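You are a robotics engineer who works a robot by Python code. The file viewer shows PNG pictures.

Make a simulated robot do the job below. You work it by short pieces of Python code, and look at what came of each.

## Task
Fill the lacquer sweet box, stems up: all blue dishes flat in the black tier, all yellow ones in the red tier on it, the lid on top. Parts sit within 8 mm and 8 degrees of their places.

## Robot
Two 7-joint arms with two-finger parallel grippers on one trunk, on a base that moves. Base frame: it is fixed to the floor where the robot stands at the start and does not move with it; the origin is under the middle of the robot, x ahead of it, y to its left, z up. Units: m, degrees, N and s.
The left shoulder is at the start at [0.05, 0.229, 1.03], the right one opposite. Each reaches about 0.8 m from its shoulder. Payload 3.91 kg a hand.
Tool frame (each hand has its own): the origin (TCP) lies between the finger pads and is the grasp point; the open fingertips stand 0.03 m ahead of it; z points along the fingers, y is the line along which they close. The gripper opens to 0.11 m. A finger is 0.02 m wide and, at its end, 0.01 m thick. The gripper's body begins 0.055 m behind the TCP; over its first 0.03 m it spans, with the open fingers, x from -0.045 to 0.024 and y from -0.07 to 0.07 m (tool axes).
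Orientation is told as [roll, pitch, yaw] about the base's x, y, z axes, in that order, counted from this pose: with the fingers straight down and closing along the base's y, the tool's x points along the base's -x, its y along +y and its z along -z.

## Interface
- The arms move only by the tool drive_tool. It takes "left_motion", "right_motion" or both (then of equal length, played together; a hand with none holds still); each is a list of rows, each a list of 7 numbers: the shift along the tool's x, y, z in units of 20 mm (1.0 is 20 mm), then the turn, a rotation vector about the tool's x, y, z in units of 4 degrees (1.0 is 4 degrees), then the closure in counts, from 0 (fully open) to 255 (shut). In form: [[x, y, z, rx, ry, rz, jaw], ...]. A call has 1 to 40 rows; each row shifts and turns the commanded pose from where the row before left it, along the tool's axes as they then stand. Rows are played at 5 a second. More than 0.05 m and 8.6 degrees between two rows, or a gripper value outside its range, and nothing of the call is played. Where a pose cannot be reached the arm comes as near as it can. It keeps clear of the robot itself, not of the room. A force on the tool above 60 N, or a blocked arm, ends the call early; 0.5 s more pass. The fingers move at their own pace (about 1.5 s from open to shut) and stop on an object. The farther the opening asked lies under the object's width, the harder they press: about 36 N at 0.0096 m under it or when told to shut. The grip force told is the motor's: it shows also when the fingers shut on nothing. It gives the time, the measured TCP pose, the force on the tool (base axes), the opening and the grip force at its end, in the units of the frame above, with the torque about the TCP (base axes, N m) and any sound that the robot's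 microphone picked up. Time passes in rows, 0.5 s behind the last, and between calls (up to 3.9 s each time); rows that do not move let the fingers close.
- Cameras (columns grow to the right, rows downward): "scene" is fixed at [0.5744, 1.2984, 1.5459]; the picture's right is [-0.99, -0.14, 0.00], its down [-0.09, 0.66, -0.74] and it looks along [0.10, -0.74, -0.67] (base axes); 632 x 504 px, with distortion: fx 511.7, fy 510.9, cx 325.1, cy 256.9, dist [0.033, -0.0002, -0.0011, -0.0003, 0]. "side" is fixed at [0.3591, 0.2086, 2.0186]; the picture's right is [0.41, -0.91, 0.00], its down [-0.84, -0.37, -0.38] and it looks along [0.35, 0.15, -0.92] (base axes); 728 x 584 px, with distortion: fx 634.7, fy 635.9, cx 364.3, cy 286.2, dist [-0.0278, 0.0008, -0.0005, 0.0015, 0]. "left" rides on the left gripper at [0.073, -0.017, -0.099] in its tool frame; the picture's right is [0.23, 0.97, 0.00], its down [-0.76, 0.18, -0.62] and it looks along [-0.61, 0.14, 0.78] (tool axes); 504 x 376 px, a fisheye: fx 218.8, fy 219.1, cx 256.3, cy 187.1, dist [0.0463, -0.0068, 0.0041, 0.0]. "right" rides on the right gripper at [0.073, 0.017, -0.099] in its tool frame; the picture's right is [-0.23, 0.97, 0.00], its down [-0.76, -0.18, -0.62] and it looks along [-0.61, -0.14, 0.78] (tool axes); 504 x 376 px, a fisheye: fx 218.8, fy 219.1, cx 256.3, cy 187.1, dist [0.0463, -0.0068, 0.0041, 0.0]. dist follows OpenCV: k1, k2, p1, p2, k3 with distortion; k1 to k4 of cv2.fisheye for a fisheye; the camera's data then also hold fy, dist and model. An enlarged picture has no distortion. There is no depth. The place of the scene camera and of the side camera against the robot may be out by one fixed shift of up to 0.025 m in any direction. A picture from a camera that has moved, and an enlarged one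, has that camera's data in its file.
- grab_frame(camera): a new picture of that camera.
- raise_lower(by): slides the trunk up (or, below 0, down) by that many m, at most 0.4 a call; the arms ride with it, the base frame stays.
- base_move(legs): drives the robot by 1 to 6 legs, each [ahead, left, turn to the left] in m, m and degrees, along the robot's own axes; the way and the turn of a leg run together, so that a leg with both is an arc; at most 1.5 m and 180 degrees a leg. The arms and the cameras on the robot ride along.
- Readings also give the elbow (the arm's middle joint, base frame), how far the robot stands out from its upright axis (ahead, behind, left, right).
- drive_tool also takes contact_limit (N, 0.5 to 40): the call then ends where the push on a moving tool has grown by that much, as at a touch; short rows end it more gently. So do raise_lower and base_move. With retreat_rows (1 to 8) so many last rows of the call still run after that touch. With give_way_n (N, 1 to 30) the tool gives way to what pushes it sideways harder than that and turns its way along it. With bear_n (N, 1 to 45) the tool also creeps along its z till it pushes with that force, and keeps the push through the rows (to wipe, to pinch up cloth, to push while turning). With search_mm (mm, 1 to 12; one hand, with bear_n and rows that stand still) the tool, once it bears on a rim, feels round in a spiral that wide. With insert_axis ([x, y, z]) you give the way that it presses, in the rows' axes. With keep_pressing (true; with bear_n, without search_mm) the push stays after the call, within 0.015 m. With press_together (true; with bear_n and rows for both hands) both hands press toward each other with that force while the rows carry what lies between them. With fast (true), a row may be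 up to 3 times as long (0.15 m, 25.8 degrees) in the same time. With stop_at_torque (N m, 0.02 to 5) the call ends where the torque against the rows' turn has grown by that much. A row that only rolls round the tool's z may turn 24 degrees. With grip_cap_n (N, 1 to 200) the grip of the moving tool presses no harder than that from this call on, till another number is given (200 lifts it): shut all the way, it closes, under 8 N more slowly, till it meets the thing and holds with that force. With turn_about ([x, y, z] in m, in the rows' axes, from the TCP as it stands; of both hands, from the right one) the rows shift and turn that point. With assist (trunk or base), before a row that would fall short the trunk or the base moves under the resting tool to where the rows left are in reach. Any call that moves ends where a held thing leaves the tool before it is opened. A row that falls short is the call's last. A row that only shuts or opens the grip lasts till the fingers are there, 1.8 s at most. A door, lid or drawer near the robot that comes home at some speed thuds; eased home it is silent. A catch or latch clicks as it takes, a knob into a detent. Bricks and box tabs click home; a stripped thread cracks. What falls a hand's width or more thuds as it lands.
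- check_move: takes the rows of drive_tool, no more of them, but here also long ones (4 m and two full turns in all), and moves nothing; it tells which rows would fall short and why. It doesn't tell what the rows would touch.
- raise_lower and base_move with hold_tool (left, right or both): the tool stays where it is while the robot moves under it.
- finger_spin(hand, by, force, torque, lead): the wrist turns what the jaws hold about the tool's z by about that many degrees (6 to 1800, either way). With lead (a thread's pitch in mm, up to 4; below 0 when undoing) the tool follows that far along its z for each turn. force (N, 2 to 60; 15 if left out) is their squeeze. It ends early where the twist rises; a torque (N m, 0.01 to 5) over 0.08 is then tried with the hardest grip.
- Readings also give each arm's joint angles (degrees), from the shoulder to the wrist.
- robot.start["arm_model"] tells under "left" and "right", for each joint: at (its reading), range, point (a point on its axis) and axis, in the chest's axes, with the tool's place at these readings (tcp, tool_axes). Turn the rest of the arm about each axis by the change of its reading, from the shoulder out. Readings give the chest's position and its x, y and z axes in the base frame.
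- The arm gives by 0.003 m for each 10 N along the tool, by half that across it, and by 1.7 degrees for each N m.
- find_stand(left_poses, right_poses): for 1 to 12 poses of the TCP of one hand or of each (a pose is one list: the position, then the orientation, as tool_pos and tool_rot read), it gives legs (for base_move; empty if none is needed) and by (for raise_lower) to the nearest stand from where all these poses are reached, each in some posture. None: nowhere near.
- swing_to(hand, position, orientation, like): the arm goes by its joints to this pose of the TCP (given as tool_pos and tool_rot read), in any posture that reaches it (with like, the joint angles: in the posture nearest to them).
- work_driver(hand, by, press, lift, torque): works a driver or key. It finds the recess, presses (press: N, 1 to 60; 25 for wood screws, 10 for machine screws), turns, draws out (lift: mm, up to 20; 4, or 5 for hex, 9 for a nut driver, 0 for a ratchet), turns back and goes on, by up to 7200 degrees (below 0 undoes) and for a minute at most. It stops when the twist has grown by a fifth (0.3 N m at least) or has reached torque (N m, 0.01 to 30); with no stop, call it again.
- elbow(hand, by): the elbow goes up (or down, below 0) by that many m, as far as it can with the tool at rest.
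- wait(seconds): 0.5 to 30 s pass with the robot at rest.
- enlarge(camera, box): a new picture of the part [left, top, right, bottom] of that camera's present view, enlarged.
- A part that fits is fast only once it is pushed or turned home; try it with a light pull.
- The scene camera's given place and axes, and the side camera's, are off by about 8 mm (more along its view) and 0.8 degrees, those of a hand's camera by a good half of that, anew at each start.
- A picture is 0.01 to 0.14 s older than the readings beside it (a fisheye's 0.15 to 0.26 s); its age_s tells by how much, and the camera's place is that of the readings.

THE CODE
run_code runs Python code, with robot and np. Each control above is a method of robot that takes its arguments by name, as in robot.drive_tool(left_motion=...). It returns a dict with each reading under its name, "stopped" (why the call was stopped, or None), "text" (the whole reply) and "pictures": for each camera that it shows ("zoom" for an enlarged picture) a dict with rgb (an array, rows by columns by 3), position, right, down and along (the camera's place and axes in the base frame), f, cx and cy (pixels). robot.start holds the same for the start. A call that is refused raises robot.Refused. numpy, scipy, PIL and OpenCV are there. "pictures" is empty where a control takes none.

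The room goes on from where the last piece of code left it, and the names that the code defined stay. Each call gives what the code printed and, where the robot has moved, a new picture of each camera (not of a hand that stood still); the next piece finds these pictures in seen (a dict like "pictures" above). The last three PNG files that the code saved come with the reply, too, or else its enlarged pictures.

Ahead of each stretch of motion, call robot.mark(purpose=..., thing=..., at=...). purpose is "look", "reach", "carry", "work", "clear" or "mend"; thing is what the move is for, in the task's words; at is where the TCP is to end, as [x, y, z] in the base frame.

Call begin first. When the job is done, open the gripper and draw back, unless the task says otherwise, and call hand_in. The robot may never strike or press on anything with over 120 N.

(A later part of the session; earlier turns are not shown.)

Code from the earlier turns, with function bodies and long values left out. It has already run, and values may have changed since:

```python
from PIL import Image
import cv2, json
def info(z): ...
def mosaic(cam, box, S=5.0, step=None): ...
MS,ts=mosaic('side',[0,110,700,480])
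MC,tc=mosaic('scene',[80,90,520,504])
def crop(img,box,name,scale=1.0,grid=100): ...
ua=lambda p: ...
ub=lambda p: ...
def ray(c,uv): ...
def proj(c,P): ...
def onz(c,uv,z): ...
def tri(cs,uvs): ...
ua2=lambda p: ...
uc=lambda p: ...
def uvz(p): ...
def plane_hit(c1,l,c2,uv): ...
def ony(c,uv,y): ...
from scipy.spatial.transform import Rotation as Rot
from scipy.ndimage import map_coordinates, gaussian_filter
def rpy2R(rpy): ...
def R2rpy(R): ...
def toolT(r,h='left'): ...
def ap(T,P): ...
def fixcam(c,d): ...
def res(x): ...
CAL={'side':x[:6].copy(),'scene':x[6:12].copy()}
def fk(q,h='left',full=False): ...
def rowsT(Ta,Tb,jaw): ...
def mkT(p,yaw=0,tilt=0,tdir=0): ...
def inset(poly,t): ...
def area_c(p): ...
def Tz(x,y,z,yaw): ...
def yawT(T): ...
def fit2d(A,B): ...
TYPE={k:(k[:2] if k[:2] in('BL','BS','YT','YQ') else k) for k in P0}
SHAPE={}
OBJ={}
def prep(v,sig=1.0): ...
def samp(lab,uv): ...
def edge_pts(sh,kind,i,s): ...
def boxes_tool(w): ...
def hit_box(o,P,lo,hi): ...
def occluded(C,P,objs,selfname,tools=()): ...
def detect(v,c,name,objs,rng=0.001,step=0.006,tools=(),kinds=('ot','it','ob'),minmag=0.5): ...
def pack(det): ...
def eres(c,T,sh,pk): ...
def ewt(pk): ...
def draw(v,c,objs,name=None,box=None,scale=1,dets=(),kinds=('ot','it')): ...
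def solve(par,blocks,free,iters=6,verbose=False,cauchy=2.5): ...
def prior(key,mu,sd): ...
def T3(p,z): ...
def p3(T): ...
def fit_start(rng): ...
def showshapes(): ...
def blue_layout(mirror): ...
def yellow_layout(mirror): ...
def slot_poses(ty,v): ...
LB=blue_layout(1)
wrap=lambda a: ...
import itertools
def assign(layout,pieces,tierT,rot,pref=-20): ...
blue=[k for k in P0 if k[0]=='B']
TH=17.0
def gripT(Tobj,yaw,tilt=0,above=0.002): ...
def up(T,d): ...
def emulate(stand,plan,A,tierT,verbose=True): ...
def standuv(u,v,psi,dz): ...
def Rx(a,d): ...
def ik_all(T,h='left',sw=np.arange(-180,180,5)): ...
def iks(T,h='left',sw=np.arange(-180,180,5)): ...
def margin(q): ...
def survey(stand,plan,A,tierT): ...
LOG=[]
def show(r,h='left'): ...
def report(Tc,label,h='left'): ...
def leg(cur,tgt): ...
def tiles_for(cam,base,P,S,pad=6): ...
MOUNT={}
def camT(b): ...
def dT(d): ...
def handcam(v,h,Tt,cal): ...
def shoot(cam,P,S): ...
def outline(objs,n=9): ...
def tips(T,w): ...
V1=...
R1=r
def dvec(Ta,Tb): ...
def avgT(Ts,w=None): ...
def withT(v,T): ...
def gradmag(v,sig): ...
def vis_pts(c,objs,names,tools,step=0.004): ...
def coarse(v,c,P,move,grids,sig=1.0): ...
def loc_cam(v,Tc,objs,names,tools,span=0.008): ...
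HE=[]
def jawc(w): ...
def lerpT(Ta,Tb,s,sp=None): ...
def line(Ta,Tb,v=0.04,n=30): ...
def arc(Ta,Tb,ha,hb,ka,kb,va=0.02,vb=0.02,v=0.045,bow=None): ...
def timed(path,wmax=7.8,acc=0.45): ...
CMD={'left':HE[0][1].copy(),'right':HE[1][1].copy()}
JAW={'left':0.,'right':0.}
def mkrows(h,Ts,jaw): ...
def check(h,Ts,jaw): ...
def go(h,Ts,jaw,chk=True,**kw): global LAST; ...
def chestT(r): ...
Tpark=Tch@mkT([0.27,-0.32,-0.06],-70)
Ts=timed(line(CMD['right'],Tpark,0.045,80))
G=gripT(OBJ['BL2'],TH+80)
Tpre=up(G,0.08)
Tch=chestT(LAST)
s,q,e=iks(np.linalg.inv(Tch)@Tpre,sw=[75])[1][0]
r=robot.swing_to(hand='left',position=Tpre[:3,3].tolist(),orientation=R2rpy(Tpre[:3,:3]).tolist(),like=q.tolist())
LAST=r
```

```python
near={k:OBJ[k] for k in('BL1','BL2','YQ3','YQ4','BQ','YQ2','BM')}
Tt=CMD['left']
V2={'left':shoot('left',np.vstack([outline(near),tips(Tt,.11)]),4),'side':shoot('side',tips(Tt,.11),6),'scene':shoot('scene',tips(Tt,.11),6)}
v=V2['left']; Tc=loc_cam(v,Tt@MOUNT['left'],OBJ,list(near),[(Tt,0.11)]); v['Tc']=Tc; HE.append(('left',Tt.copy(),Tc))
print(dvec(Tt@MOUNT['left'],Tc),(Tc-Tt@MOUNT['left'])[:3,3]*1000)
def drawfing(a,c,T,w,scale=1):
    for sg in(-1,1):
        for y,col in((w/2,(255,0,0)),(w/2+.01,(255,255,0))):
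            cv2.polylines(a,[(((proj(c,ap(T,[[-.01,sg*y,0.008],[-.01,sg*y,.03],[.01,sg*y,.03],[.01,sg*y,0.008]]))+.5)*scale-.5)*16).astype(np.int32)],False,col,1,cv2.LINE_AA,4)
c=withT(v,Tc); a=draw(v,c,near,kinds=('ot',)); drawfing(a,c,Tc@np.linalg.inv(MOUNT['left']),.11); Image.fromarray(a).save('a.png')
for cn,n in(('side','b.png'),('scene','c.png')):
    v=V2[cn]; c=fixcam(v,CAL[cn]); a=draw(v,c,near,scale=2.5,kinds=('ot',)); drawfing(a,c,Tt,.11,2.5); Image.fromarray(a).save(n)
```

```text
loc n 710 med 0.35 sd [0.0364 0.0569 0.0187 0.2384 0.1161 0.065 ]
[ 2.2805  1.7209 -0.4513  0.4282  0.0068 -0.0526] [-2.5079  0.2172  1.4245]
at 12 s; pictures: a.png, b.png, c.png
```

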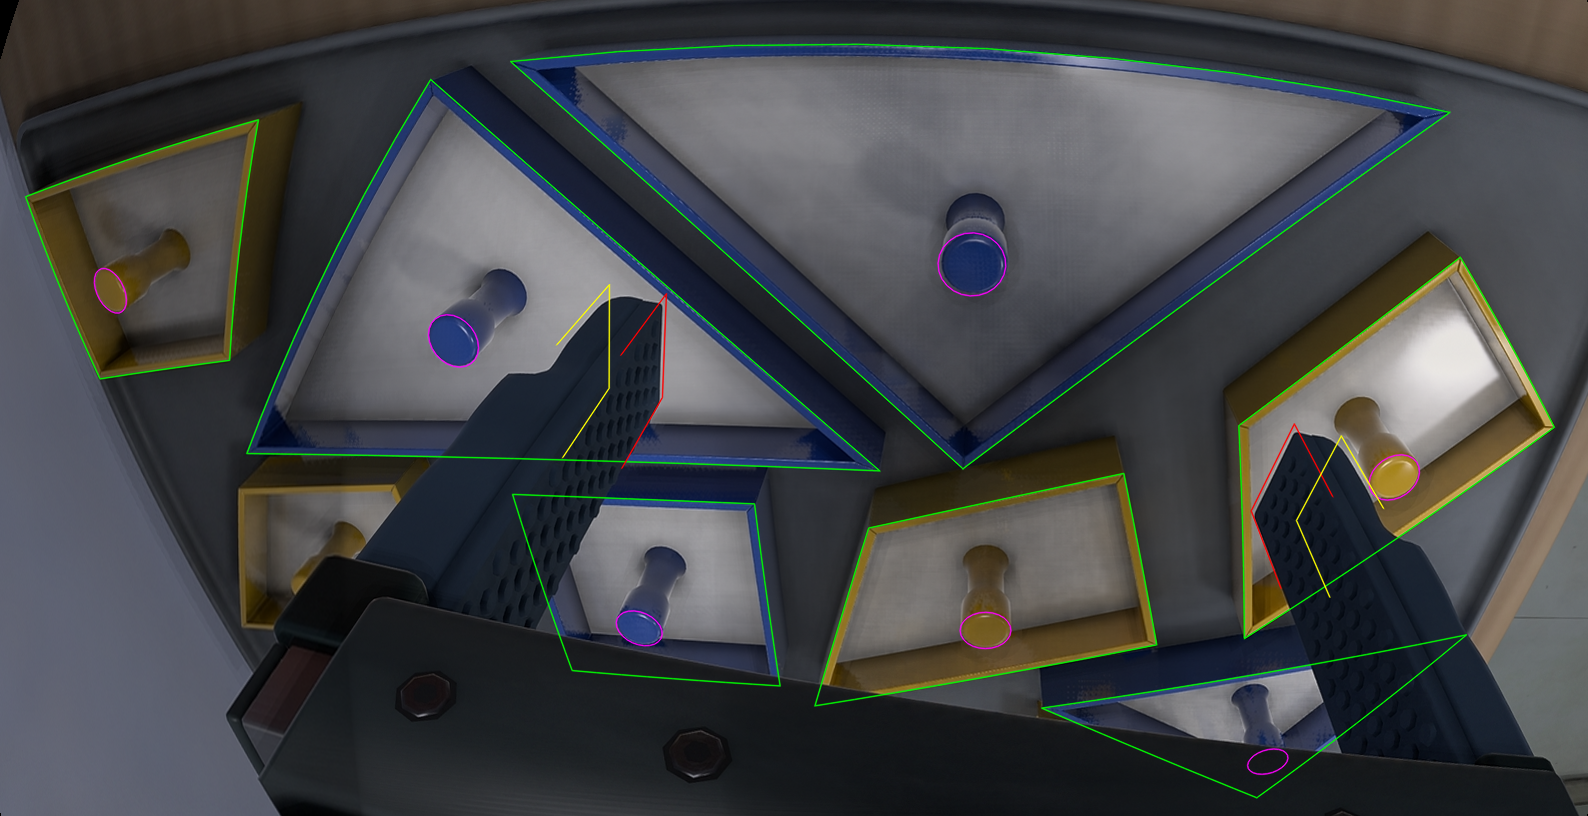

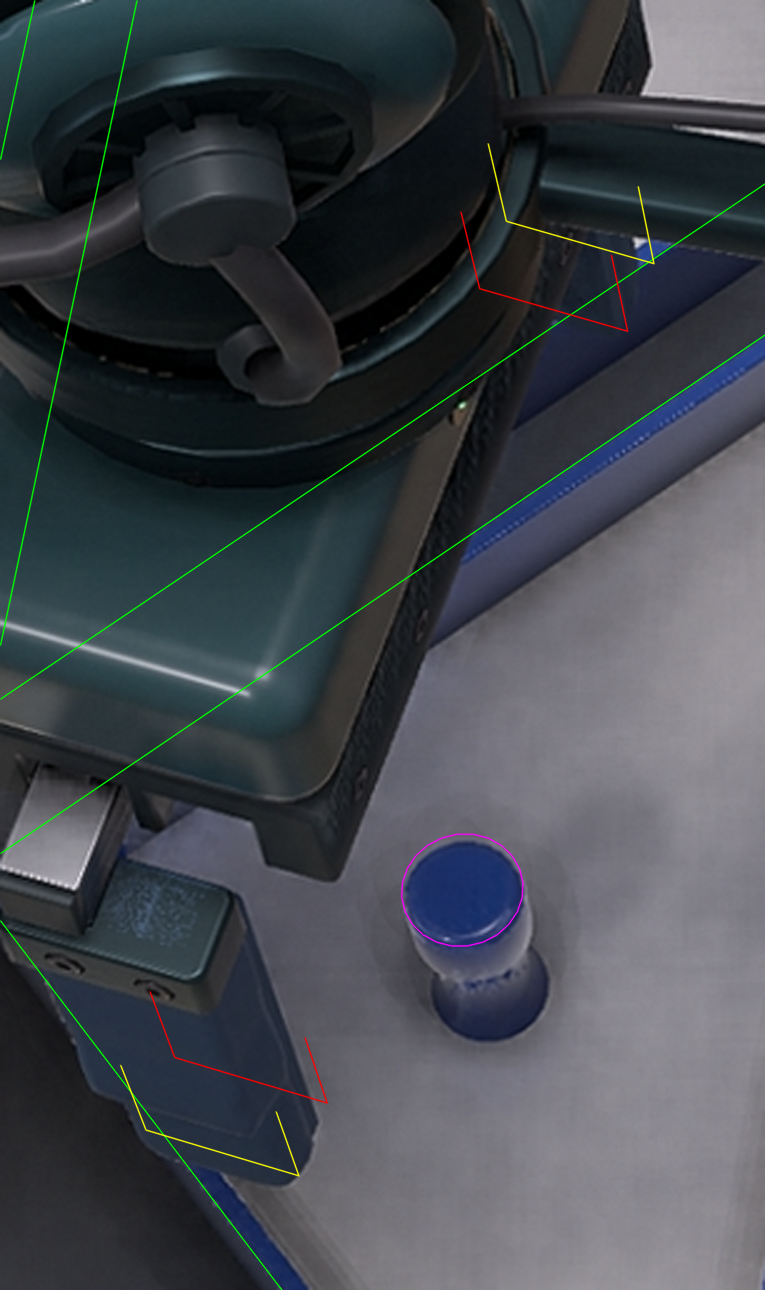

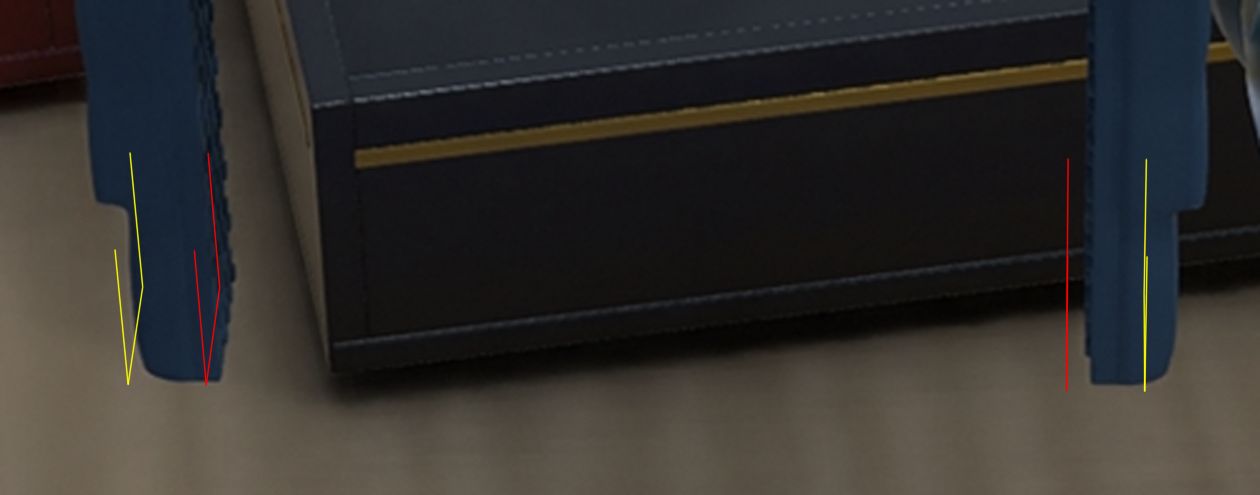

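```python
MNOM={h:MOUNT[h].copy() for h in MOUNT}
def readT(r,h):
    m=toolT(r,h)
    return avgT([m,camT(r['pictures'][h])@np.linalg.inv(MNOM[h])]) if h in r['pictures'] else m
MC_={'left':MNOM['left']@dT(np.r_[0,0,0,np.radians([0.43,-0.01,-0.03])]),'right':MNOM['right']@dT(np.r_[0,0,0,np.radians([0.0,0,-0.1])])}
MC_['left'][2,3]-=0.0005
Tv=Tc@np.linalg.inv(MC_['left']); print(dvec(Tpre,Tv),(Tv-Tpre)[:3,3]*1000)
WOFF=np.array([-0.0023,0.0,0.0008])   # picture frame minus robot frame
def w2b(p): return (np.array(p)-WOFF).round(4).tolist()
def go(h,Ts,jaw,chk=True,**kw):
    global LAST
    rows=mkrows(h,Ts,jaw)
    if chk:
        t=robot.check_move(**{h+'_motion':rows})['text']
        if 'short' in t: raise RuntimeError(t)
    r=robot.drive_tool(**{h+'_motion':rows},**kw); LAST=r; JAW[h]=rows[-1][6]
    m=readT(r,h); m[:3,3]+=WOFF
    CMD[h]=Ts[-1].copy() if not r['stopped'] else m
    show(r,h); print('   rows',len(rows),'meas-cmd mm',((m-Ts[-1])[:3,3]*1000).round(1),'deg',np.degrees(Rot.from_matrix(m[:3,:3]@Ts[-1][:3,:3].T).as_rotvec()).round(2))
    LOG.append((h,Ts[-1].copy(),m,r['clock'],r['stopped']))
    return r
CMD['left']=Tpre.copy(); CMD['left'][:3,3]=Tv[:3,3]
CMD['right'][:3,3]+=WOFF
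OPEN=jawc(0.030)
G=gripT(OBJ['BL2'],TH+80)
Ts=timed(line(CMD['left'],G,0.014)); n=len(Ts)
robot.mark(purpose='reach',thing='big blue triangle dish',at=w2b(G[:3,3]))
r=go('left',Ts+[G,G],[OPEN]*(n+1)+[255],grip_cap_n=25)
z=robot.enlarge(camera='left',box=[190,100,320,220])
```

```text
[-0.5161  2.4981 -0.9268  0.0004 -0.0019 -0.0281] [-2.5423  0.2078  0.9268]
t 15.7 stopped None | left [0.7211, 0.5447, 0.8592] [0.0, -0.2, 97.2] F [0.5, 0.3, 0.2] M [0.04, -0.01, 0.03] w 0.0155 23.7
   q [39.3, 61.0, -51.7, 104.0, -113.4, 87.8, -31.3] elbow [0.521, 0.77, 1.0704] chest [0.2277, 0.3394, 1.1887] base [0.2303, 0.3387, -15.9]
    ["left joints allow a turn about the tool's z of: [140.0, -220.0]"]
   rows 9 meas-cmd mm [-0.5 -0.9  0.9] deg [0.2  0.02 0.2 ]
at 16 s; pictures: scene, left, side, 154_zoom.png
```

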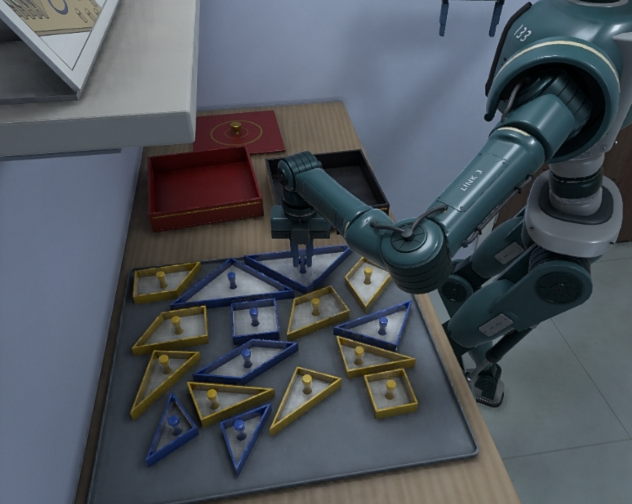

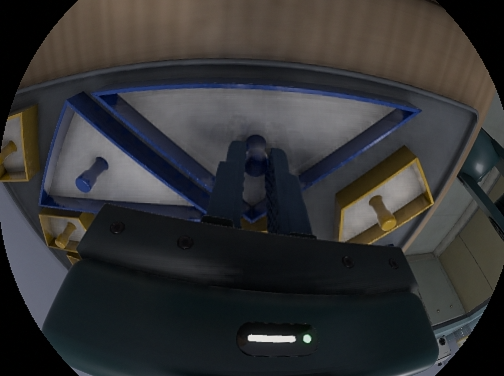

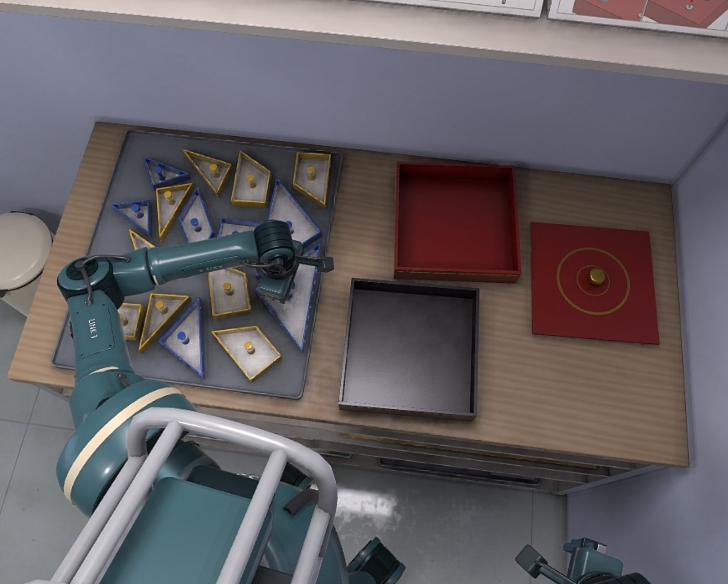

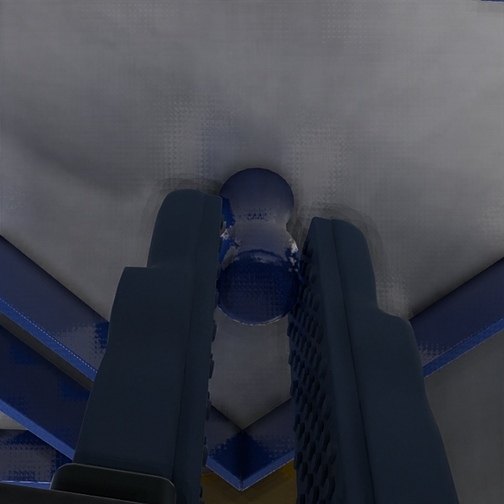

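```python
def objT(T0,p):
    """world shift p[:3], world rotation p[3:] about the object's origin"""
    T=T0.copy(); T[:3,:3]=Rot.from_rotvec(p[3:6]).as_matrix()@T0[:3,:3]; T[:3,3]=T0[:3,3]+p[:3]; return T
def rotz_pts(P,c,d):
    a=np.radians(d[3]); R=np.array([[np.cos(a),-np.sin(a),0],[np.sin(a),np.cos(a),0],[0,0,1]]); return (P-c)@R.T+c+d[:3]
def rg(a,s): return np.arange(-a,a+1e-9,s)
FIXED=np.array([1e-5]*6); SLIDE=np.array([.001,.001,1e-5,1e-5,1e-5,.01]); FREE=np.array([.003,.003,.003,.03,.03,.05])
def estimate(V,names,sd,Ttool,w,h='left',held=None,objs=None,camspan=0.003,quiet=False,rngs=(0.0012,0.0008,0.0007),search=()):
    """joint fit of the hand camera and objects; sd: name -> prior sd (else fixed)"""
    O=dict(objs or OBJ); O0=dict(O); Tc=Ttool@MC_[h]; Tc0=Tc.copy(); tools=[(Ttool,w)]; v=V.get(h)
    if v is not None:
        c=withT(v,Tc); stat=[k for k in names if k!=held and k not in search]
        P=vis_pts(c,O,stat,tools); s,d=coarse(v,c,P,lambda P,d:P-d,[rg(camspan,.0006),rg(camspan,.0006),rg(.002,.001)],1.5); Tc[:3,3]+=d
        if held: O[held]=O[held].copy(); O[held][:3,3]+=d
        c=withT(v,Tc)
        for k in([held] if held else [])+list(search):
            P=vis_pts(c,O,[k],tools,0.003); cen=O[k][:3,3]
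            s,d=coarse(v,c,P,lambda P,d:rotz_pts(P,cen,np.array(d)),[rg(.0024,.0006),rg(.0024,.0006),rg(.002,.001) if k==held else [0],rg(3,.5)],1.5)
            O[k]=objT(O[k],np.r_[d[:3],0,0,np.radians(d[3])])
    par={'cam':dvec(Tc0,Tc)*np.r_[[.001]*3,[np.pi/180]*3]}
    for k in names: par[k]=np.r_[(O[k]-O0[k])[:3,3],Rot.from_matrix(O[k][:3,:3]@O0[k][:3,:3].T).as_rotvec()]
    for rng in rngs:
        B=[prior('cam',0,[.002]*3+[.003]*3)]; DET={}; Tc=Tc0@dT(par['cam']); tools=[(Tc@np.linalg.inv(MC_[h]),w)]
        for k in names:
            if k in sd: B.append(prior(k,0,sd[k]))
            for cn,vv in V.items():
                if vv is None: continue
                c=withT(vv,Tc) if cn==h else fixcam(vv,CAL[cn])
                det=detect(vv,c,k,O,rng,0.004,tools,kinds=('ot','it')); DET[(cn,k)]=det; pk=pack(det)
                if not pk: continue
                px=np.concatenate([a[:,6] for a in pk.values()])
                wt=ewt(pk)/np.hypot(0.3,0.08*px)*(0.5 if TYPE[k]=='tier' else 1)*(1 if cn==h else 0.5)
                if cn==h: B.append((['cam',k],lambda d,p,k=k,pk=pk,wt=wt,vv=vv:eres(withT(vv,Tc0@dT(d)),objT(O0[k],p),SHAPE[TYPE[k]],pk)*wt,True))
                else: B.append(([k],lambda p,k=k,pk=pk,wt=wt,c=c:eres(c,objT(O0[k],p),SHAPE[TYPE[k]],pk)*wt,True))
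        o=solve(par,B,['cam']+[k for k in names if k in sd])
        for k in names: O[k]=objT(O0[k],par[k])
    Tc=Tc0@dT(par['cam']); Tt=Tc@np.linalg.inv(MC_[h])
    if not quiet:
        print('tool-cmd mm',((Tt-Ttool)[:3,3]*1000).round(2),'deg',np.degrees(Rot.from_matrix(Tt[:3,:3]@Ttool[:3,:3].T).as_rotvec()).round(2),'med',round(o['med'],2))
        for k in names:
            s=''
            for cn,vv in V.items():
                pk=pack(DET.get((cn,k),[]))
                if pk:
                    c=withT(vv,Tc) if cn==h else fixcam(vv,CAL[cn]); px=np.concatenate([a[:,6] for a in pk.values()])
                    s+=' %s n%d %.2fmm'%(cn,len(px),np.median(np.abs(eres(c,O[k],SHAPE[TYPE[k]],pk))/px))
            print('  ',k,('d '+str((par[k][:3]*1000).round(2))+str(np.degrees(par[k][3:]).round(2))) if k in sd else 'fixed',s)
    return dict(Tt=Tt,Tc=Tc,O=O,DET=DET,V=V,names=names,h=h,o=o)
def view(E,cn,name,scale=1,dets=False,box=None,lines=True,gain=1.0):
    v=E['V'][cn]; c=withT(v,E['Tc']) if cn==E['h'] else fixcam(v,CAL[cn])
    if gain!=1: v=dict(v,rgb=np.clip(255*(v['rgb']/255.)**(1/gain),0,255).astype(np.uint8))
    draw(v,c,{k:E['O'][k] for k in E['names']} if lines else {},name,box,scale,sum([d for (a,k),d in E['DET'].items() if a==cn],[]) if dets else ())
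nm=['BL2','BL1','YQ4','YQ2']; Pn=outline({k:OBJ[k] for k in nm})
V={'left':shoot('left',Pn,3),'side':shoot('side',outline({'BL2':OBJ['BL2']}),5),'scene':shoot('scene',outline({'BL2':OBJ['BL2']}),5)}
E=estimate(V,nm,{'BL2':FREE},CMD['left'],0.016,held='BL2')
HOLD=np.linalg.inv(E['Tt'])@E['O']['BL2']; print('in hand',HOLD[:3,3]*1000)
view(E,'left','a.png',1,True,lines=False)
```

```text
tool-cmd mm [-1.59 -1.    0.3 ] deg [0.05 0.14 0.08] med 0.38
   BL2 d [-1.05 -0.11  0.06][-0.05  0.03  0.08]  left n217 0.07mm side n164 0.06mm scene n221 0.15mm
   BL1 fixed  left n153 0.08mm scene n129 0.12mm
   YQ4 fixed  left n109 0.04mm side n45 0.04mm scene n56 0.07mm
   YQ2 fixed  left n96 0.07mm
in hand [-0.7757 -0.7153 32.2388]
at 16 s; pictures: a.png
```

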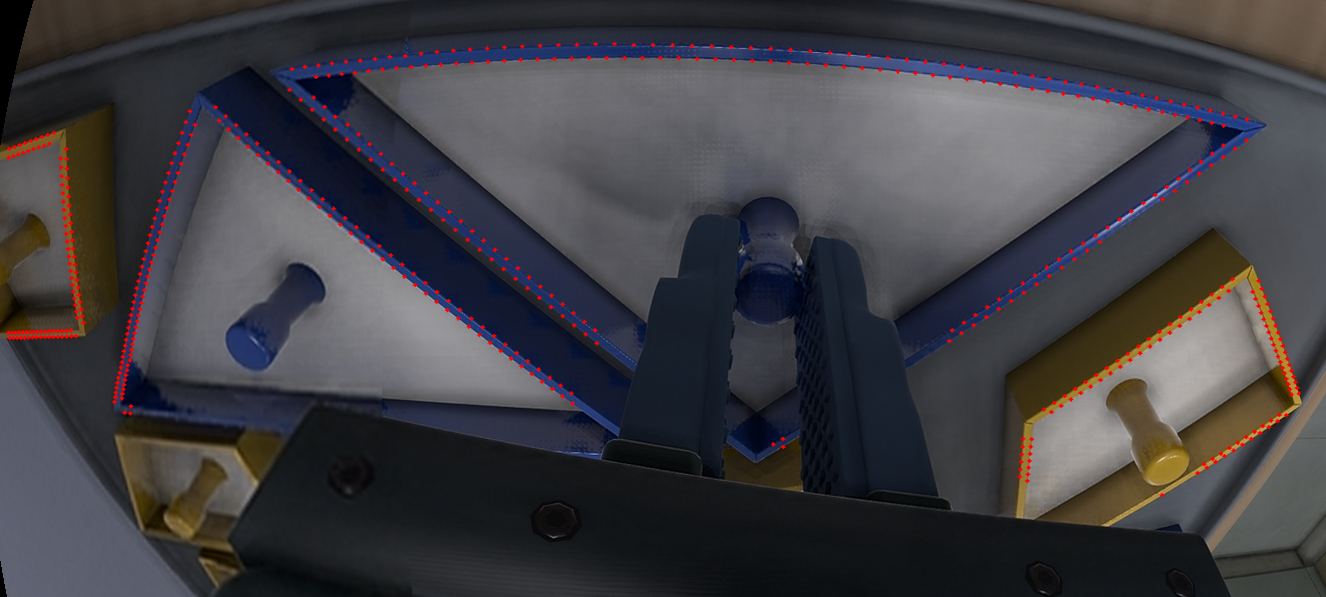

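```python
from scipy.optimize import linprog
def edges_n(p):
    e=np.roll(p,-1,0)-p; L=np.linalg.norm(e,axis=1); return np.c_[e[:,1],-e[:,0]]/L[:,None],L
for ty,sh in SHAPE.items():
    if ty in('tier','YQ'): continue
    p=sh['poly']; n,L=edges_n(p)
    c=(p*np.roll(L,-1)[:,None]).sum(0)/L.sum() if len(p)==3 else p.mean(0)
    sh['poly']=p-c
    for k in OBJ:
        if TYPE[k]==ty: OBJ[k]=OBJ[k]@Tz(c[0],c[1],0,0)
    if ty=='BL': HOLD=HOLD@Tz(c[0],c[1],0,0)
    print(ty,c*1000)
print('in hand',HOLD[:3,3]*1000)
HALF=0.1198
def wpoly(k,T): return ap(T,np.c_[SHAPE[TYPE[k]]['poly'],np.zeros(len(SHAPE[TYPE[k]]['poly']))])[:,:2]
def clip(poly,n,d):
    out=[]
    for a,b in zip(poly,np.roll(poly,-1,0)):
        fa,fb=a@n-d,b@n-d
        if fa<=0: out.append(a)
        if fa*fb<0: out.append(a+(b-a)*fa/(fa-fb))
    return np.array(out)
def contacts(A,Bq,lim=0.009):
    """(point, normal from A to B, gap)"""
    best=None
    for P,Q,sg in((A,Bq,1),(Bq,A,-1)):
        n,L=edges_n(P)
        for i in range(len(P)):
            s=((Q-P[i])@n[i]).min()
            if best is None or s>best[0]+1e-6: best=(s,P,Q,sg,i,n[i],L[i])
    s,P,Q,sg,i,n,L=best
    if s>lim: return []
    t=np.array([-n[1],n[0]]); q=clip(Q,t,P[i]@t+L+0.003)
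    if len(q): q=clip(q,-t,-(P[i]@t-0.003))
    if len(q)==0: q=Q[[np.argmin((Q-P[i])@n)]]
    return [(x,sg*n,(x-P[i])@n) for x in q if (x-P[i])@n<lim]
def wallc(A,lim=0.009): return [(x,n,HALF+x@n) for n in np.array([[1.,0],[-1,0],[0,1],[0,-1]]) for x in A if HALF+x@n<lim]
def plan_lp(placed,todo,g=0.0004,cap=0.0035,gw=None):
    """poses in the tier frame; returns final and lowering poses and room for each of todo (ordered dict)"""
    ks=list(todo); N=len(ks); gw=g if gw is None else gw; nv=7*N+1+6*N; A=[];b=[]
    def row(j,off,x,n,sg):
        r=np.zeros(nv); c=todo[ks[j]][:2,3]; r[7*j+off:7*j+off+3]=sg*np.array([n[0],n[1],(-(x-c)[1]*n[0]+(x-c)[0]*n[1])/0.08]); return r
    for j,k in enumerate(ks):
        Pj=wpoly(k,todo[k]); cs=[(None,c,gw) for c in wallc(Pj)]
        for m,T in placed.items(): cs+=[(None,c,g) for c in contacts(wpoly(m,T),Pj)]
        for i in range(j): cs+=[(i,c,g) for c in contacts(wpoly(ks[i],todo[ks[i]]),Pj)]
        for i,(x,n,gap),gg in cs:
            o=row(i,0,x,n,-1) if i is not None else np.zeros(nv)
            A.append(-(row(j,0,x,n,1)+o)); b.append(gap-gg)
            r=-(row(j,3,x,n,1)+o); r[7*j+6]=1; A.append(r); b.append(gap)
        r=np.zeros(nv); r[7*N]=1; r[7*j+6]=-1; A.append(r); b.append(0)
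        for m in range(3):
            for sg in(1,-1):
                r=np.zeros(nv); r[7*j+m]=sg; r[7*N+1+6*j+m]=-1; A.append(r); b.append(0)
                r=np.zeros(nv); r[7*j+3+m]=sg; r[7*j+m]=-sg; r[7*N+1+6*j+3+m]=-1; A.append(r); b.append(0)
    c=np.zeros(nv); c[7*N]=-3; c[6:7*N:7]=-1; c[7*N+1:]=np.tile([.02,.02,.15,.02,.02,.15],N)
    bd=[(-.004,.004)]*2+[(-.002,.002)]+[(-.009,.009)]*2+[(-.003,.003),(None,cap)]
    s=linprog(c,np.array(A),np.array(b),bounds=bd*N+[(None,cap)]+[(0,None)]*(6*N))
    if not s.success: return None
    out={}
    for j,k in enumerate(ks):
        x=s.x[7*j:7*j+7]; f=lambda d:objT(todo[k],np.r_[d[0],d[1],0,0,0,d[2]/0.08]); out[k]=(f(x[:3]),f(x[3:6]),x[6])
    return out
def gaps(k,T,placed):
    P=wpoly(k,T); d={'wall':[round(c[2]*1000,1) for c in wallc(P,0.007)]}
    for m,Tm in placed.items():
        c=contacts(wpoly(m,Tm),P,0.007)
        if c and m!=k: d[m]=[round(q[2]*1000,1) for q in c]
    return {a:[float(x) for x in b] for a,b in d.items()}
AB=assign(LB,blue,OBJ['blk'],2); SLOT={k:v[3] for k,v in AB.items()}
for order in(['BL2','BL1','BM','BP','BS1','BQ','BS2'],['BL2','BL1','BS1','BP','BM','BQ','BS2'],['BL2','BL1','BP','BM','BS1','BS2','BQ'],['BL2','BS1','BL1','BP','BM','BS2','BQ'],['BL2','BL1','BS1','BQ','BP','BS2','BM'],['BL2','BL1','BS1','BQ','BM','BP','BS2']):
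    o=plan_lp({},{k:SLOT[k] for k in order}); print({k:round(float(v[2])*1000,2) for k,v in o.items()})
```

```text
BL [ 0.531  -0.2941]
BM [0.259  0.1356]
BP [ 0.0487 -0.3652]
BQ [-0.164   0.1762]
BS [ 0.4538 -0.086 ]
YS [-0.1109 -0.2169]
YT [ 0.1686 -0.0577]
in hand [-0.5119 -0.1686 32.2392]
{'BL2': 2.39, 'BL1': 1.89, 'BM': 3.5, 'BP': 2.7, 'BS1': 2.03, 'BQ': 1.89, 'BS2': 3.12}
{'BL2': 2.39, 'BL1': 2.01, 'BS1': 3.5, 'BP': 3.5, 'BM': 2.01, 'BQ': 2.01, 'BS2': 2.62}
{'BL2': 2.39, 'BL1': 1.89, 'BP': 3.5, 'BM': 2.31, 'BS1': 2.03, 'BS2': 3.26, 'BQ': 1.89}
{'BL2': 2.39, 'BS1': 3.5, 'BL1': 1.93, 'BP': 3.5, 'BM': 2.2, 'BS2': 3.13, 'BQ': 1.93}
{'BL2': 2.39, 'BL1': 1.99, 'BS1': 3.5, 'BQ': 1.99, 'BP': 2.77, 'BS2': 2.67, 'BM': 1.99}
{'BL2': 2.39, 'BL1': 1.89, 'BS1': 3.5, 'BQ': 1.89, 'BM': 2.15, 'BP': 2.66, 'BS2': 3.12}
at 16 s; pictures: none, as the robot has not moved
```

```python
DH=0.0213; WALL=0.0452
def sep(A,Bq):
    best=-1
    for P,Q in((A,Bq),(Bq,A)):
        n,L=edges_n(P); best=max(best,max(((Q-P[i])@n[i]).min() for i in range(len(P))))
    return best
def path_clear(k,Ts,hold,skip=(),m=0.006):
    """least height of the held thing's underside over whatever lies under it (ignoring the vertical start)"""
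    worst=(1,None); h=SHAPE[TYPE[k]]['h']
    for i,T in enumerate(Ts):
        To=T@hold; P=wpoly(k,To); zb=To[2,3]-h
        if np.linalg.norm((To-Ts[0]@hold)[:2,3])<0.001: continue
        for j,Tj in OBJ.items():
            if j==k or j in skip: continue
            if sep(P,wpoly(j,Tj))<m: worst=min(worst,(zb-Tj[2,3]-(0.016 if SHAPE[TYPE[j]]['stem'] else 0),j))
    return round(float(worst[0]),4),worst[1]
PLACED={'blk':[],'red':[]}
def tier_plan(tier,order,g=0.0004):
    Ti=np.linalg.inv(OBJ[tier]); pl={m:Ti@OBJ[m] for m in PLACED[tier]}
    for gg in(g,0.0,-0.0004,-0.001):
        o=plan_lp(pl,{k:SLOT[k] for k in order if k not in pl},gg)
        if o: return o,pl
def carry(k,tier,order,label,bow=None,hov=0.007,dry=False):
    o,pl=tier_plan(tier,order); Th=up(OBJ[tier]@o[k][1],DH+hov); Tt=Th@np.linalg.inv(HOLD)
    dz=Tt[2,3]-CMD['left'][2,3]
    Ts=timed(arc(CMD['left'],Tt,0.042,0.004,dz+0.0,0.035,va=0.022,vb=0.012,bow=bow))
    pc=path_clear(k,Ts,HOLD); print(k,'room',round(o[k][2]*1000,2),'rows',len(Ts),'clear',pc)
    assert pc[0]>0.005
    if dry: print(check('left',Ts,255)); return
    robot.mark(purpose='carry',thing=label,at=w2b(up(Tt,-hov-WALL)[:3,3]))
    return go('left',Ts,255)
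ORDB=['BL2','BL1','BS1','BP','BM','BQ','BS2']
CMD['left']=E['Tt'].copy(); OBJ['BL2']=E['Tt']@HOLD
r=carry('BL2','blk',ORDB,'big blue triangle dish')
def look(k,tier,w=0.016,held=True,quiet=False,extra=(),fixedcams=True):
    O=dict(OBJ)
    if held: O[k]=CMD['left']@HOLD
    nm=[k,tier]+[m for m in PLACED[tier] if m!=k]+list(extra); Pn=outline({m:O[m] for m in nm})
    V={'left':shoot('left',Pn,3)}
    if fixedcams: V.update(side=shoot('side',Pn,5),scene=shoot('scene',Pn,5))
    sd={m:SLIDE for m in nm if m not in extra}; sd[k]=FREE if held else SLIDE*2
    return estimate(V,nm,sd,CMD['left'],w,held=k if held else None,objs=O,quiet=quiet)
E=look('BL2','blk'); print('in hand',dvec(HOLD,np.linalg.inv(E['Tt'])@E['O']['BL2']))
view(E,'left','a.png',1,True,lines=False,gain=1.5); view(E,'side','b.png',1.3,True,lines=False,gain=1.3); view(E,'scene','c.png',1.6,True,lines=False,gain=1.5)
```

```text
BL2 room 2.39 rows 12 clear (0.007, 'blk')
t 18.6 stopped None | left [0.7376, 0.2078, 0.9144] [0.1, -0.1, 99.0] F [-0.2, -0.6, -2.6] M [0.05, -0.02, 0.0] w 0.0154 22.7
   q [68.2, 7.2, -69.9, 67.4, -116.7, 96.4, -10.1] elbow [0.6217, 0.4865, 1.0793] chest [0.2277, 0.3403, 1.1892] base [0.2303, 0.3387, -15.9]
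    ["left joints allow a turn about the tool's z of: [160.0, -200.0]"]
   rows 12 meas-cmd mm [ 2.  -2.7 -1.7] deg [-0.02  0.   -0.37]
tool-cmd mm [ 3.85 -2.05 -1.31] deg [-0.17  0.02 -0.33] med 0.42
   BL2 d [ 3.75 -2.27 -1.15][-0.08 -0.04 -0.35]  left n210 0.05mm side n123 0.09mm scene n171 0.10mm
   blk d [-0.16  0.17  0.01][ 0.    0.   -0.06]  left n189 0.12mm side n207 0.44mm scene n327 0.29mm
in hand [ 0.1536 -0.0217  0.1694  0.0132  0.1015 -0.0141]
at 19 s; pictures: scene, left, side, a.png, b.png, c.png
```

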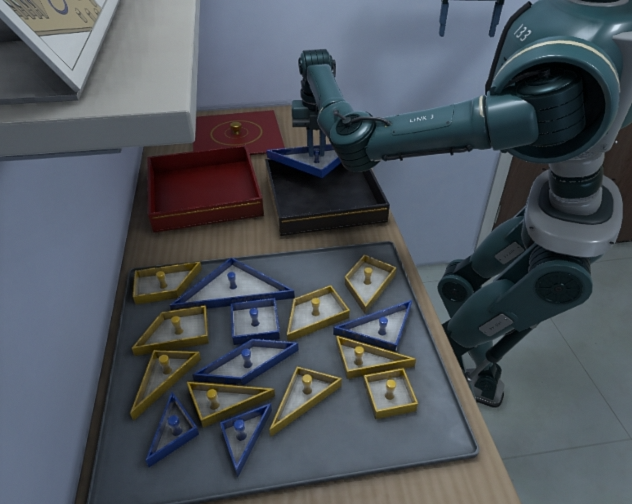

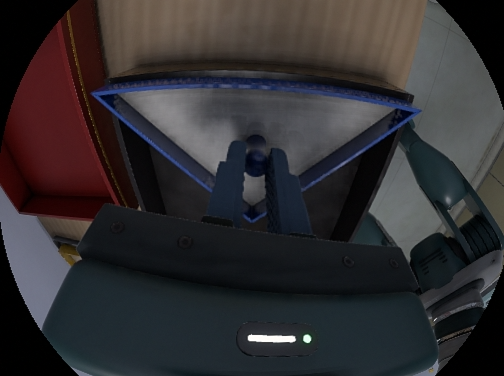

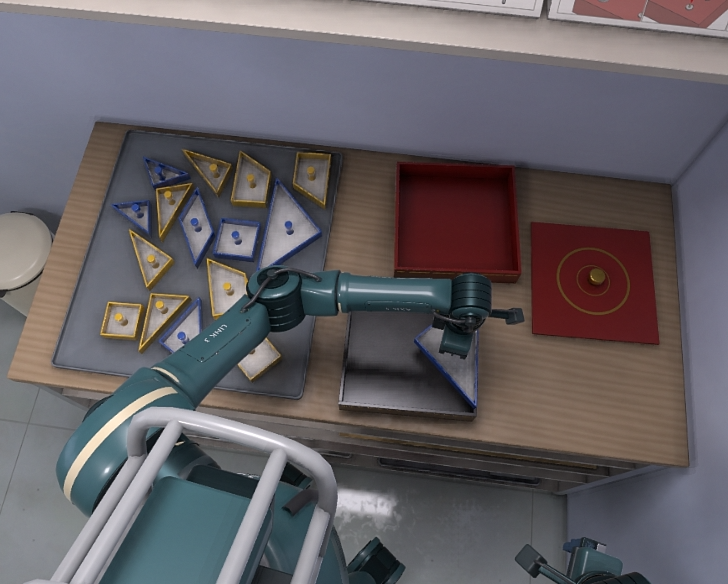

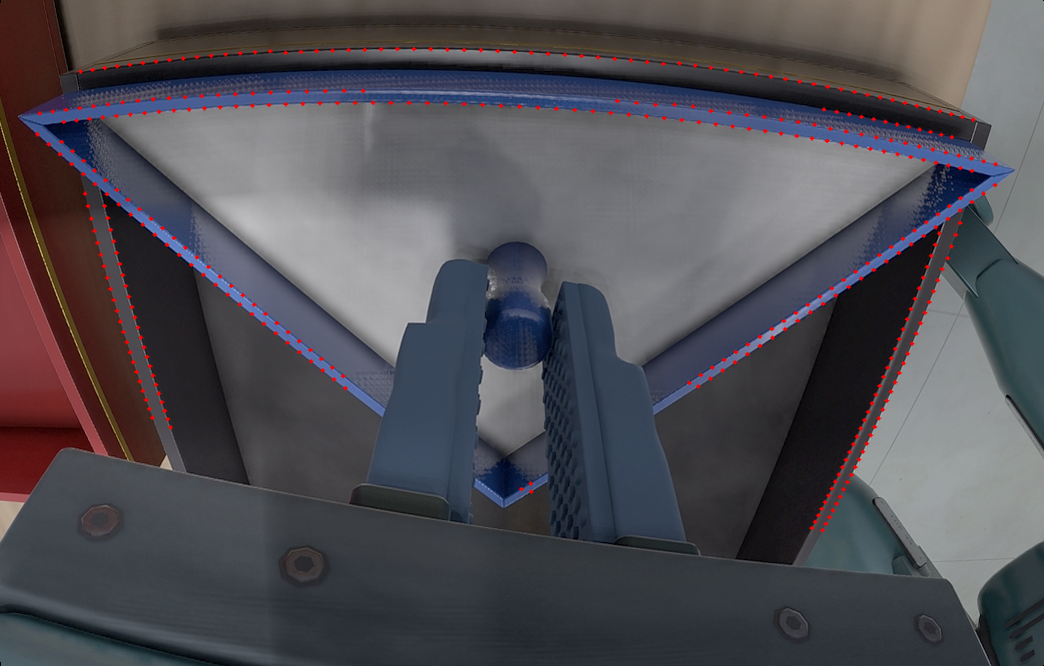

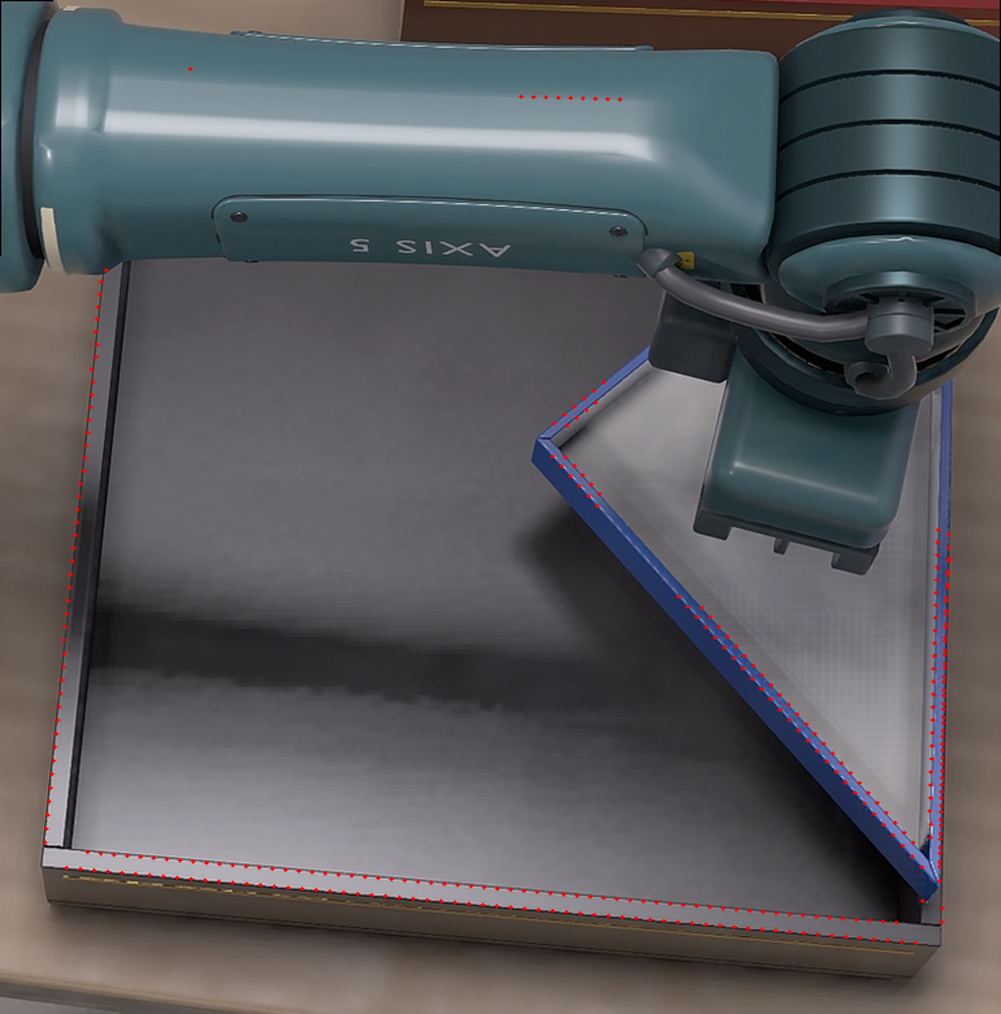

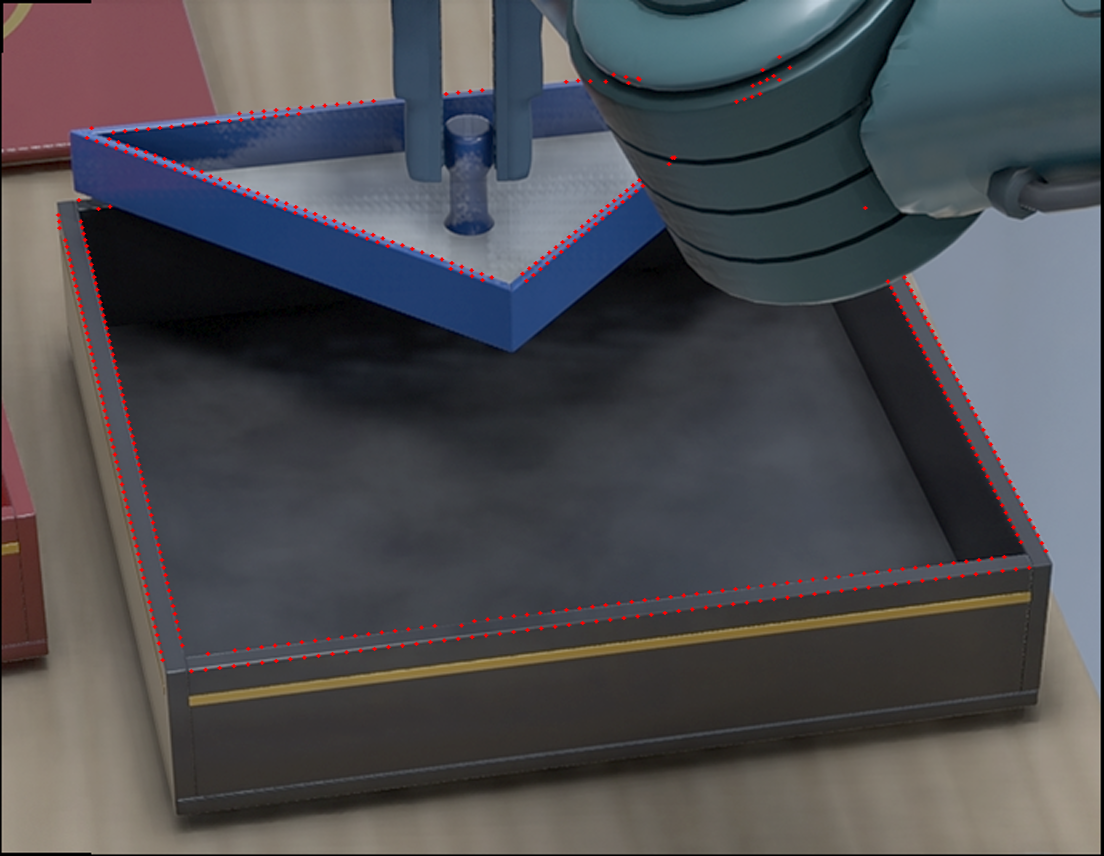

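```python
_occ=occluded
def arm_caps():
    out=[]; Tch=chestT(LAST)
    for h in('left','right'):
        T,p=fk(LAST[h+'_joint angles'],h,True); p=ap(Tch,p)+WOFF
        out+=[(p[1],p[3],0.06),(p[3],p[5],0.052),(p[3],p[3]+1e-4,0.075),(p[5],p[5]+1e-4,0.06)]
    return out
CAPS=arm_caps()
def occluded(C,P,objs,selfname,tools=()):
    occ=_occ(C,P,objs,selfname,tools)
    if len(tools) and C[2]>1.5:
        d=C-P; d=d/np.linalg.norm(d,axis=1,keepdims=True)
        for a,b,rad in CAPS:
            for s in np.linspace(0,1,12):
                q=a+(b-a)*s-P; t=(q*d).sum(1); occ|=(t>0)&((q*q).sum(1)-t*t<rad*rad)
    return occ
E1=E
E=look('BL2','blk')
print(seen['left']['position'],E['V']['left']['position'],E1['V']['left']['position'])
```

```text
tool-cmd mm [ 3.81 -2.03 -1.27] deg [-0.21  0.01 -0.35] med 0.44
   BL2 d [ 3.76 -2.27 -1.1 ][-0.14 -0.01 -0.36]  left n210 0.05mm side n121 0.08mm scene n112 0.08mm
   blk d [-0.18  0.16  0.01][ 0.    0.   -0.08]  left n190 0.13mm side n185 0.43mm scene n298 0.29mm
[0.7652 0.1388 1.0139] [0.7652 0.1388 1.0139] [0.7652 0.1388 1.0139]
at 19 s; pictures: 202_zoom.png, 203_zoom.png, 204_zoom.png
```

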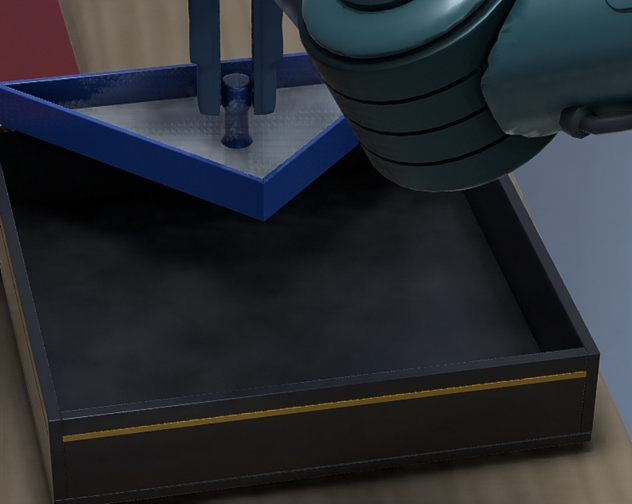

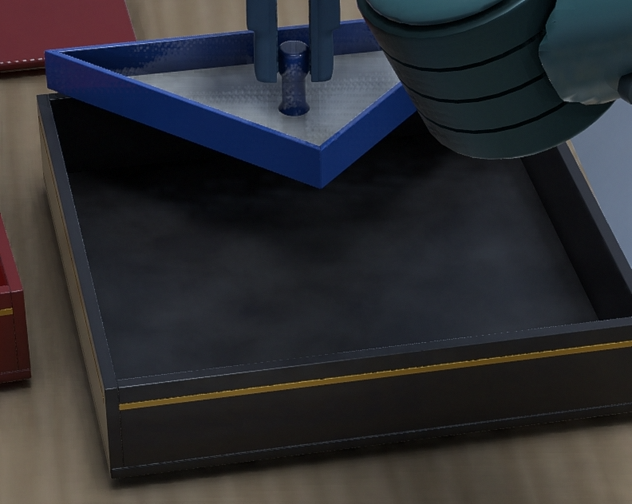

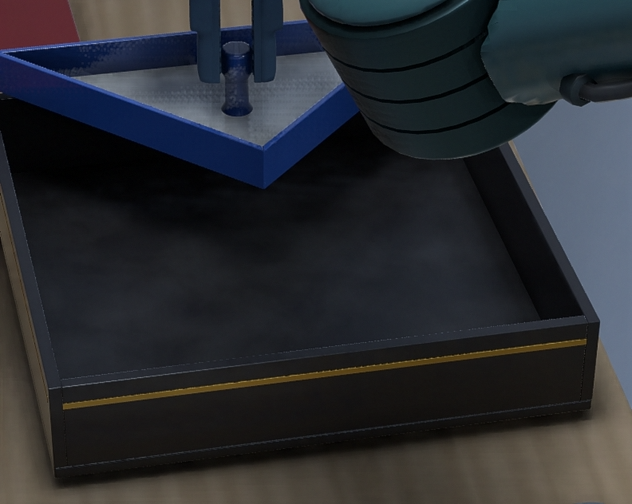

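```python
def edge_report(v,c,k,O,tools=(),rng=0.001):
    pk=pack(detect(v,c,k,O,rng,0.004,tools,kinds=('ot','it'))); sh=SHAPE[TYPE[k]]; s=''
    for kk in sorted(pk,key=lambda a:(a[1],a[0])):
        a=pk[kk]; r=eres(c,O[k],sh,{kk:a}); n=np.r_[edges_n(sh['poly'])[0][kk[1]],0]
        P=ap(O[k],edge_pts(sh,kk[0],kk[1],a[:,0])); sg=np.sign(((proj(c,P+O[k][:3,:3]@n*0.001)-proj(c,P))*a[:,3:5]).sum(1)); d=-r*sg/a[:,6]
        s+=' %s%d[f%+.1f n%d g%.0f] %+.2f'%(kk[0],kk[1],a[0,7],len(a),np.median(a[:,5]),np.median(d))
    return s
for k in('blk','red'):
    print(k)
    print(' side0',edge_report(MS,fixcam(MS,CAL['side']),k,OBJ)); print(' scene0',edge_report(MC,fixcam(MC,CAL['scene']),k,OBJ))
    for h in('left','right'): print(' V1',h,edge_report(V1[h],withT(V1[h],V1[h]['Tc']),k,OBJ,[(V1[h]['Tc']@np.linalg.inv(MC_[h]),.11)]))
for cn,v in E['V'].items(): print(cn,edge_report(v,withT(v,E['Tc']) if cn=='left' else fixcam(v,CAL[cn]),'blk',E['O'],[(E['Tt'],.016)]))
z=robot.enlarge(camera='left',box=[370,70,454,133]); z=robot.enlarge(camera='left',box=[80,60,164,123])
```

```text
blk
 side0  it0[f-0.2 n62 g6] -0.04 ot0[f-0.2 n62 g5] -0.01 it1[f-0.4 n62 g7] +0.22 ot1[f-0.4 n62 g6] +0.26 ot2[f-0.1 n62 g8] +0.13 it3[f+0.2 n62 g7] +0.51 ot3[f+0.2 n62 g15] -0.40
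 scene0  it0[f-1.7 n62 g6] +0.10 ot0[f-1.7 n62 g10] +0.54 it1[f+0.1 n62 g3] -0.50 ot1[f+0.1 n58 g4] -0.03 it2[f+1.3 n61 g2] -1.14 ot2[f+1.3 n62 g5] -0.08 it3[f-0.5 n62 g5] +0.21 ot3[f-0.5 n62 g10] +0.02
 V1 left  it0[f-0.9 n26 g7] -0.28 ot0[f-0.9 n27 g10] +0.11 it1[f-0.4 n40 g4] +0.10 ot1[f-0.4 n41 g4] -0.06 it2[f+0.4 n62 g1] -0.00 ot2[f+0.4 n54 g4] -0.10 ot3[f-0.1 n62 g2] +0.30
 V1 right  it0[f-0.4 n62 g4] -0.10 ot0[f-0.4 n62 g8] -0.07 it1[f-0.7 n40 g4] +0.28 ot1[f-0.7 n40 g3] +0.47 it2[f-0.1 n62 g7] +0.49 ot2[f-0.1 n62 g6] +0.15 it3[f+0.1 n62 g3] +0.52 ot3[f+0.1 n61 g6] -0.39
red
 side0  it0[f-0.3 n62 g2] +0.07 ot0[f-0.3 n62 g5] +0.04 it1[f-0.7 n62 g2] -0.22 ot1[f-0.7 n61 g3] -0.14 it2[f+0.0 n62 g6] -0.17 it3[f+0.4 n62 g3] +0.07 ot3[f+0.4 n62 g6] +0.04
 scene0  it0[f-1.8 n62 g3] -0.81 ot0[f-1.8 n47 g5] -0.28 it1[f-0.2 n57 g2] +0.03 ot1[f-0.2 n62 g3] +0.02 it2[f+1.4 n60 g1] -0.33 ot2[f+1.4 n62 g4] +0.76 it3[f-0.2 n62 g4] -0.18 ot3[f-0.2 n62 g5] -0.25
 V1 left  it2[f+0.6 n43 g2] +0.13 ot2[f+0.6 n43 g3] +0.19 it3[f+0.5 n35 g3] +0.16 ot3[f+0.5 n33 g5] +0.28
 V1 right  it0[f-0.6 n9 g4] -0.17 ot0[f-0.6 n9 g7] +0.08 it3[f+0.7 n54 g1] +0.06 ot3[f+0.7 n53 g5] +0.23
left  it0[f+0.1 n12 g4] -0.18 ot0[f+0.1 n62 g6] +0.13 it1[f-0.7 n23 g7] -0.06 ot1[f-0.7 n22 g4] +0.12 it3[f-0.8 n35 g7] +0.05 ot3[f-0.8 n35 g11] -0.11
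side  it0[f-0.2 n1 g2] +0.42 ot0[f-0.2 n26 g10] -0.58 ot2[f-0.1 n34 g5] -0.30 it3[f+0.2 n62 g8] +0.40 ot3[f+0.2 n62 g16] -0.49
scene  it0[f-1.7 n2 g4] +0.08 ot0[f-1.7 n1 g12] +0.51 it1[f+0.1 n62 g5] -0.36 ot1[f+0.1 n61 g5] +0.01 it2[f+1.3 n61 g2] -1.40 ot2[f+1.3 n62 g4] -0.32 it3[f-0.5 n24 g5] +0.14 ot3[f-0.5 n26 g9] -0.03
at 19 s; pictures: 205_zoom.png, 206_zoom.png
```

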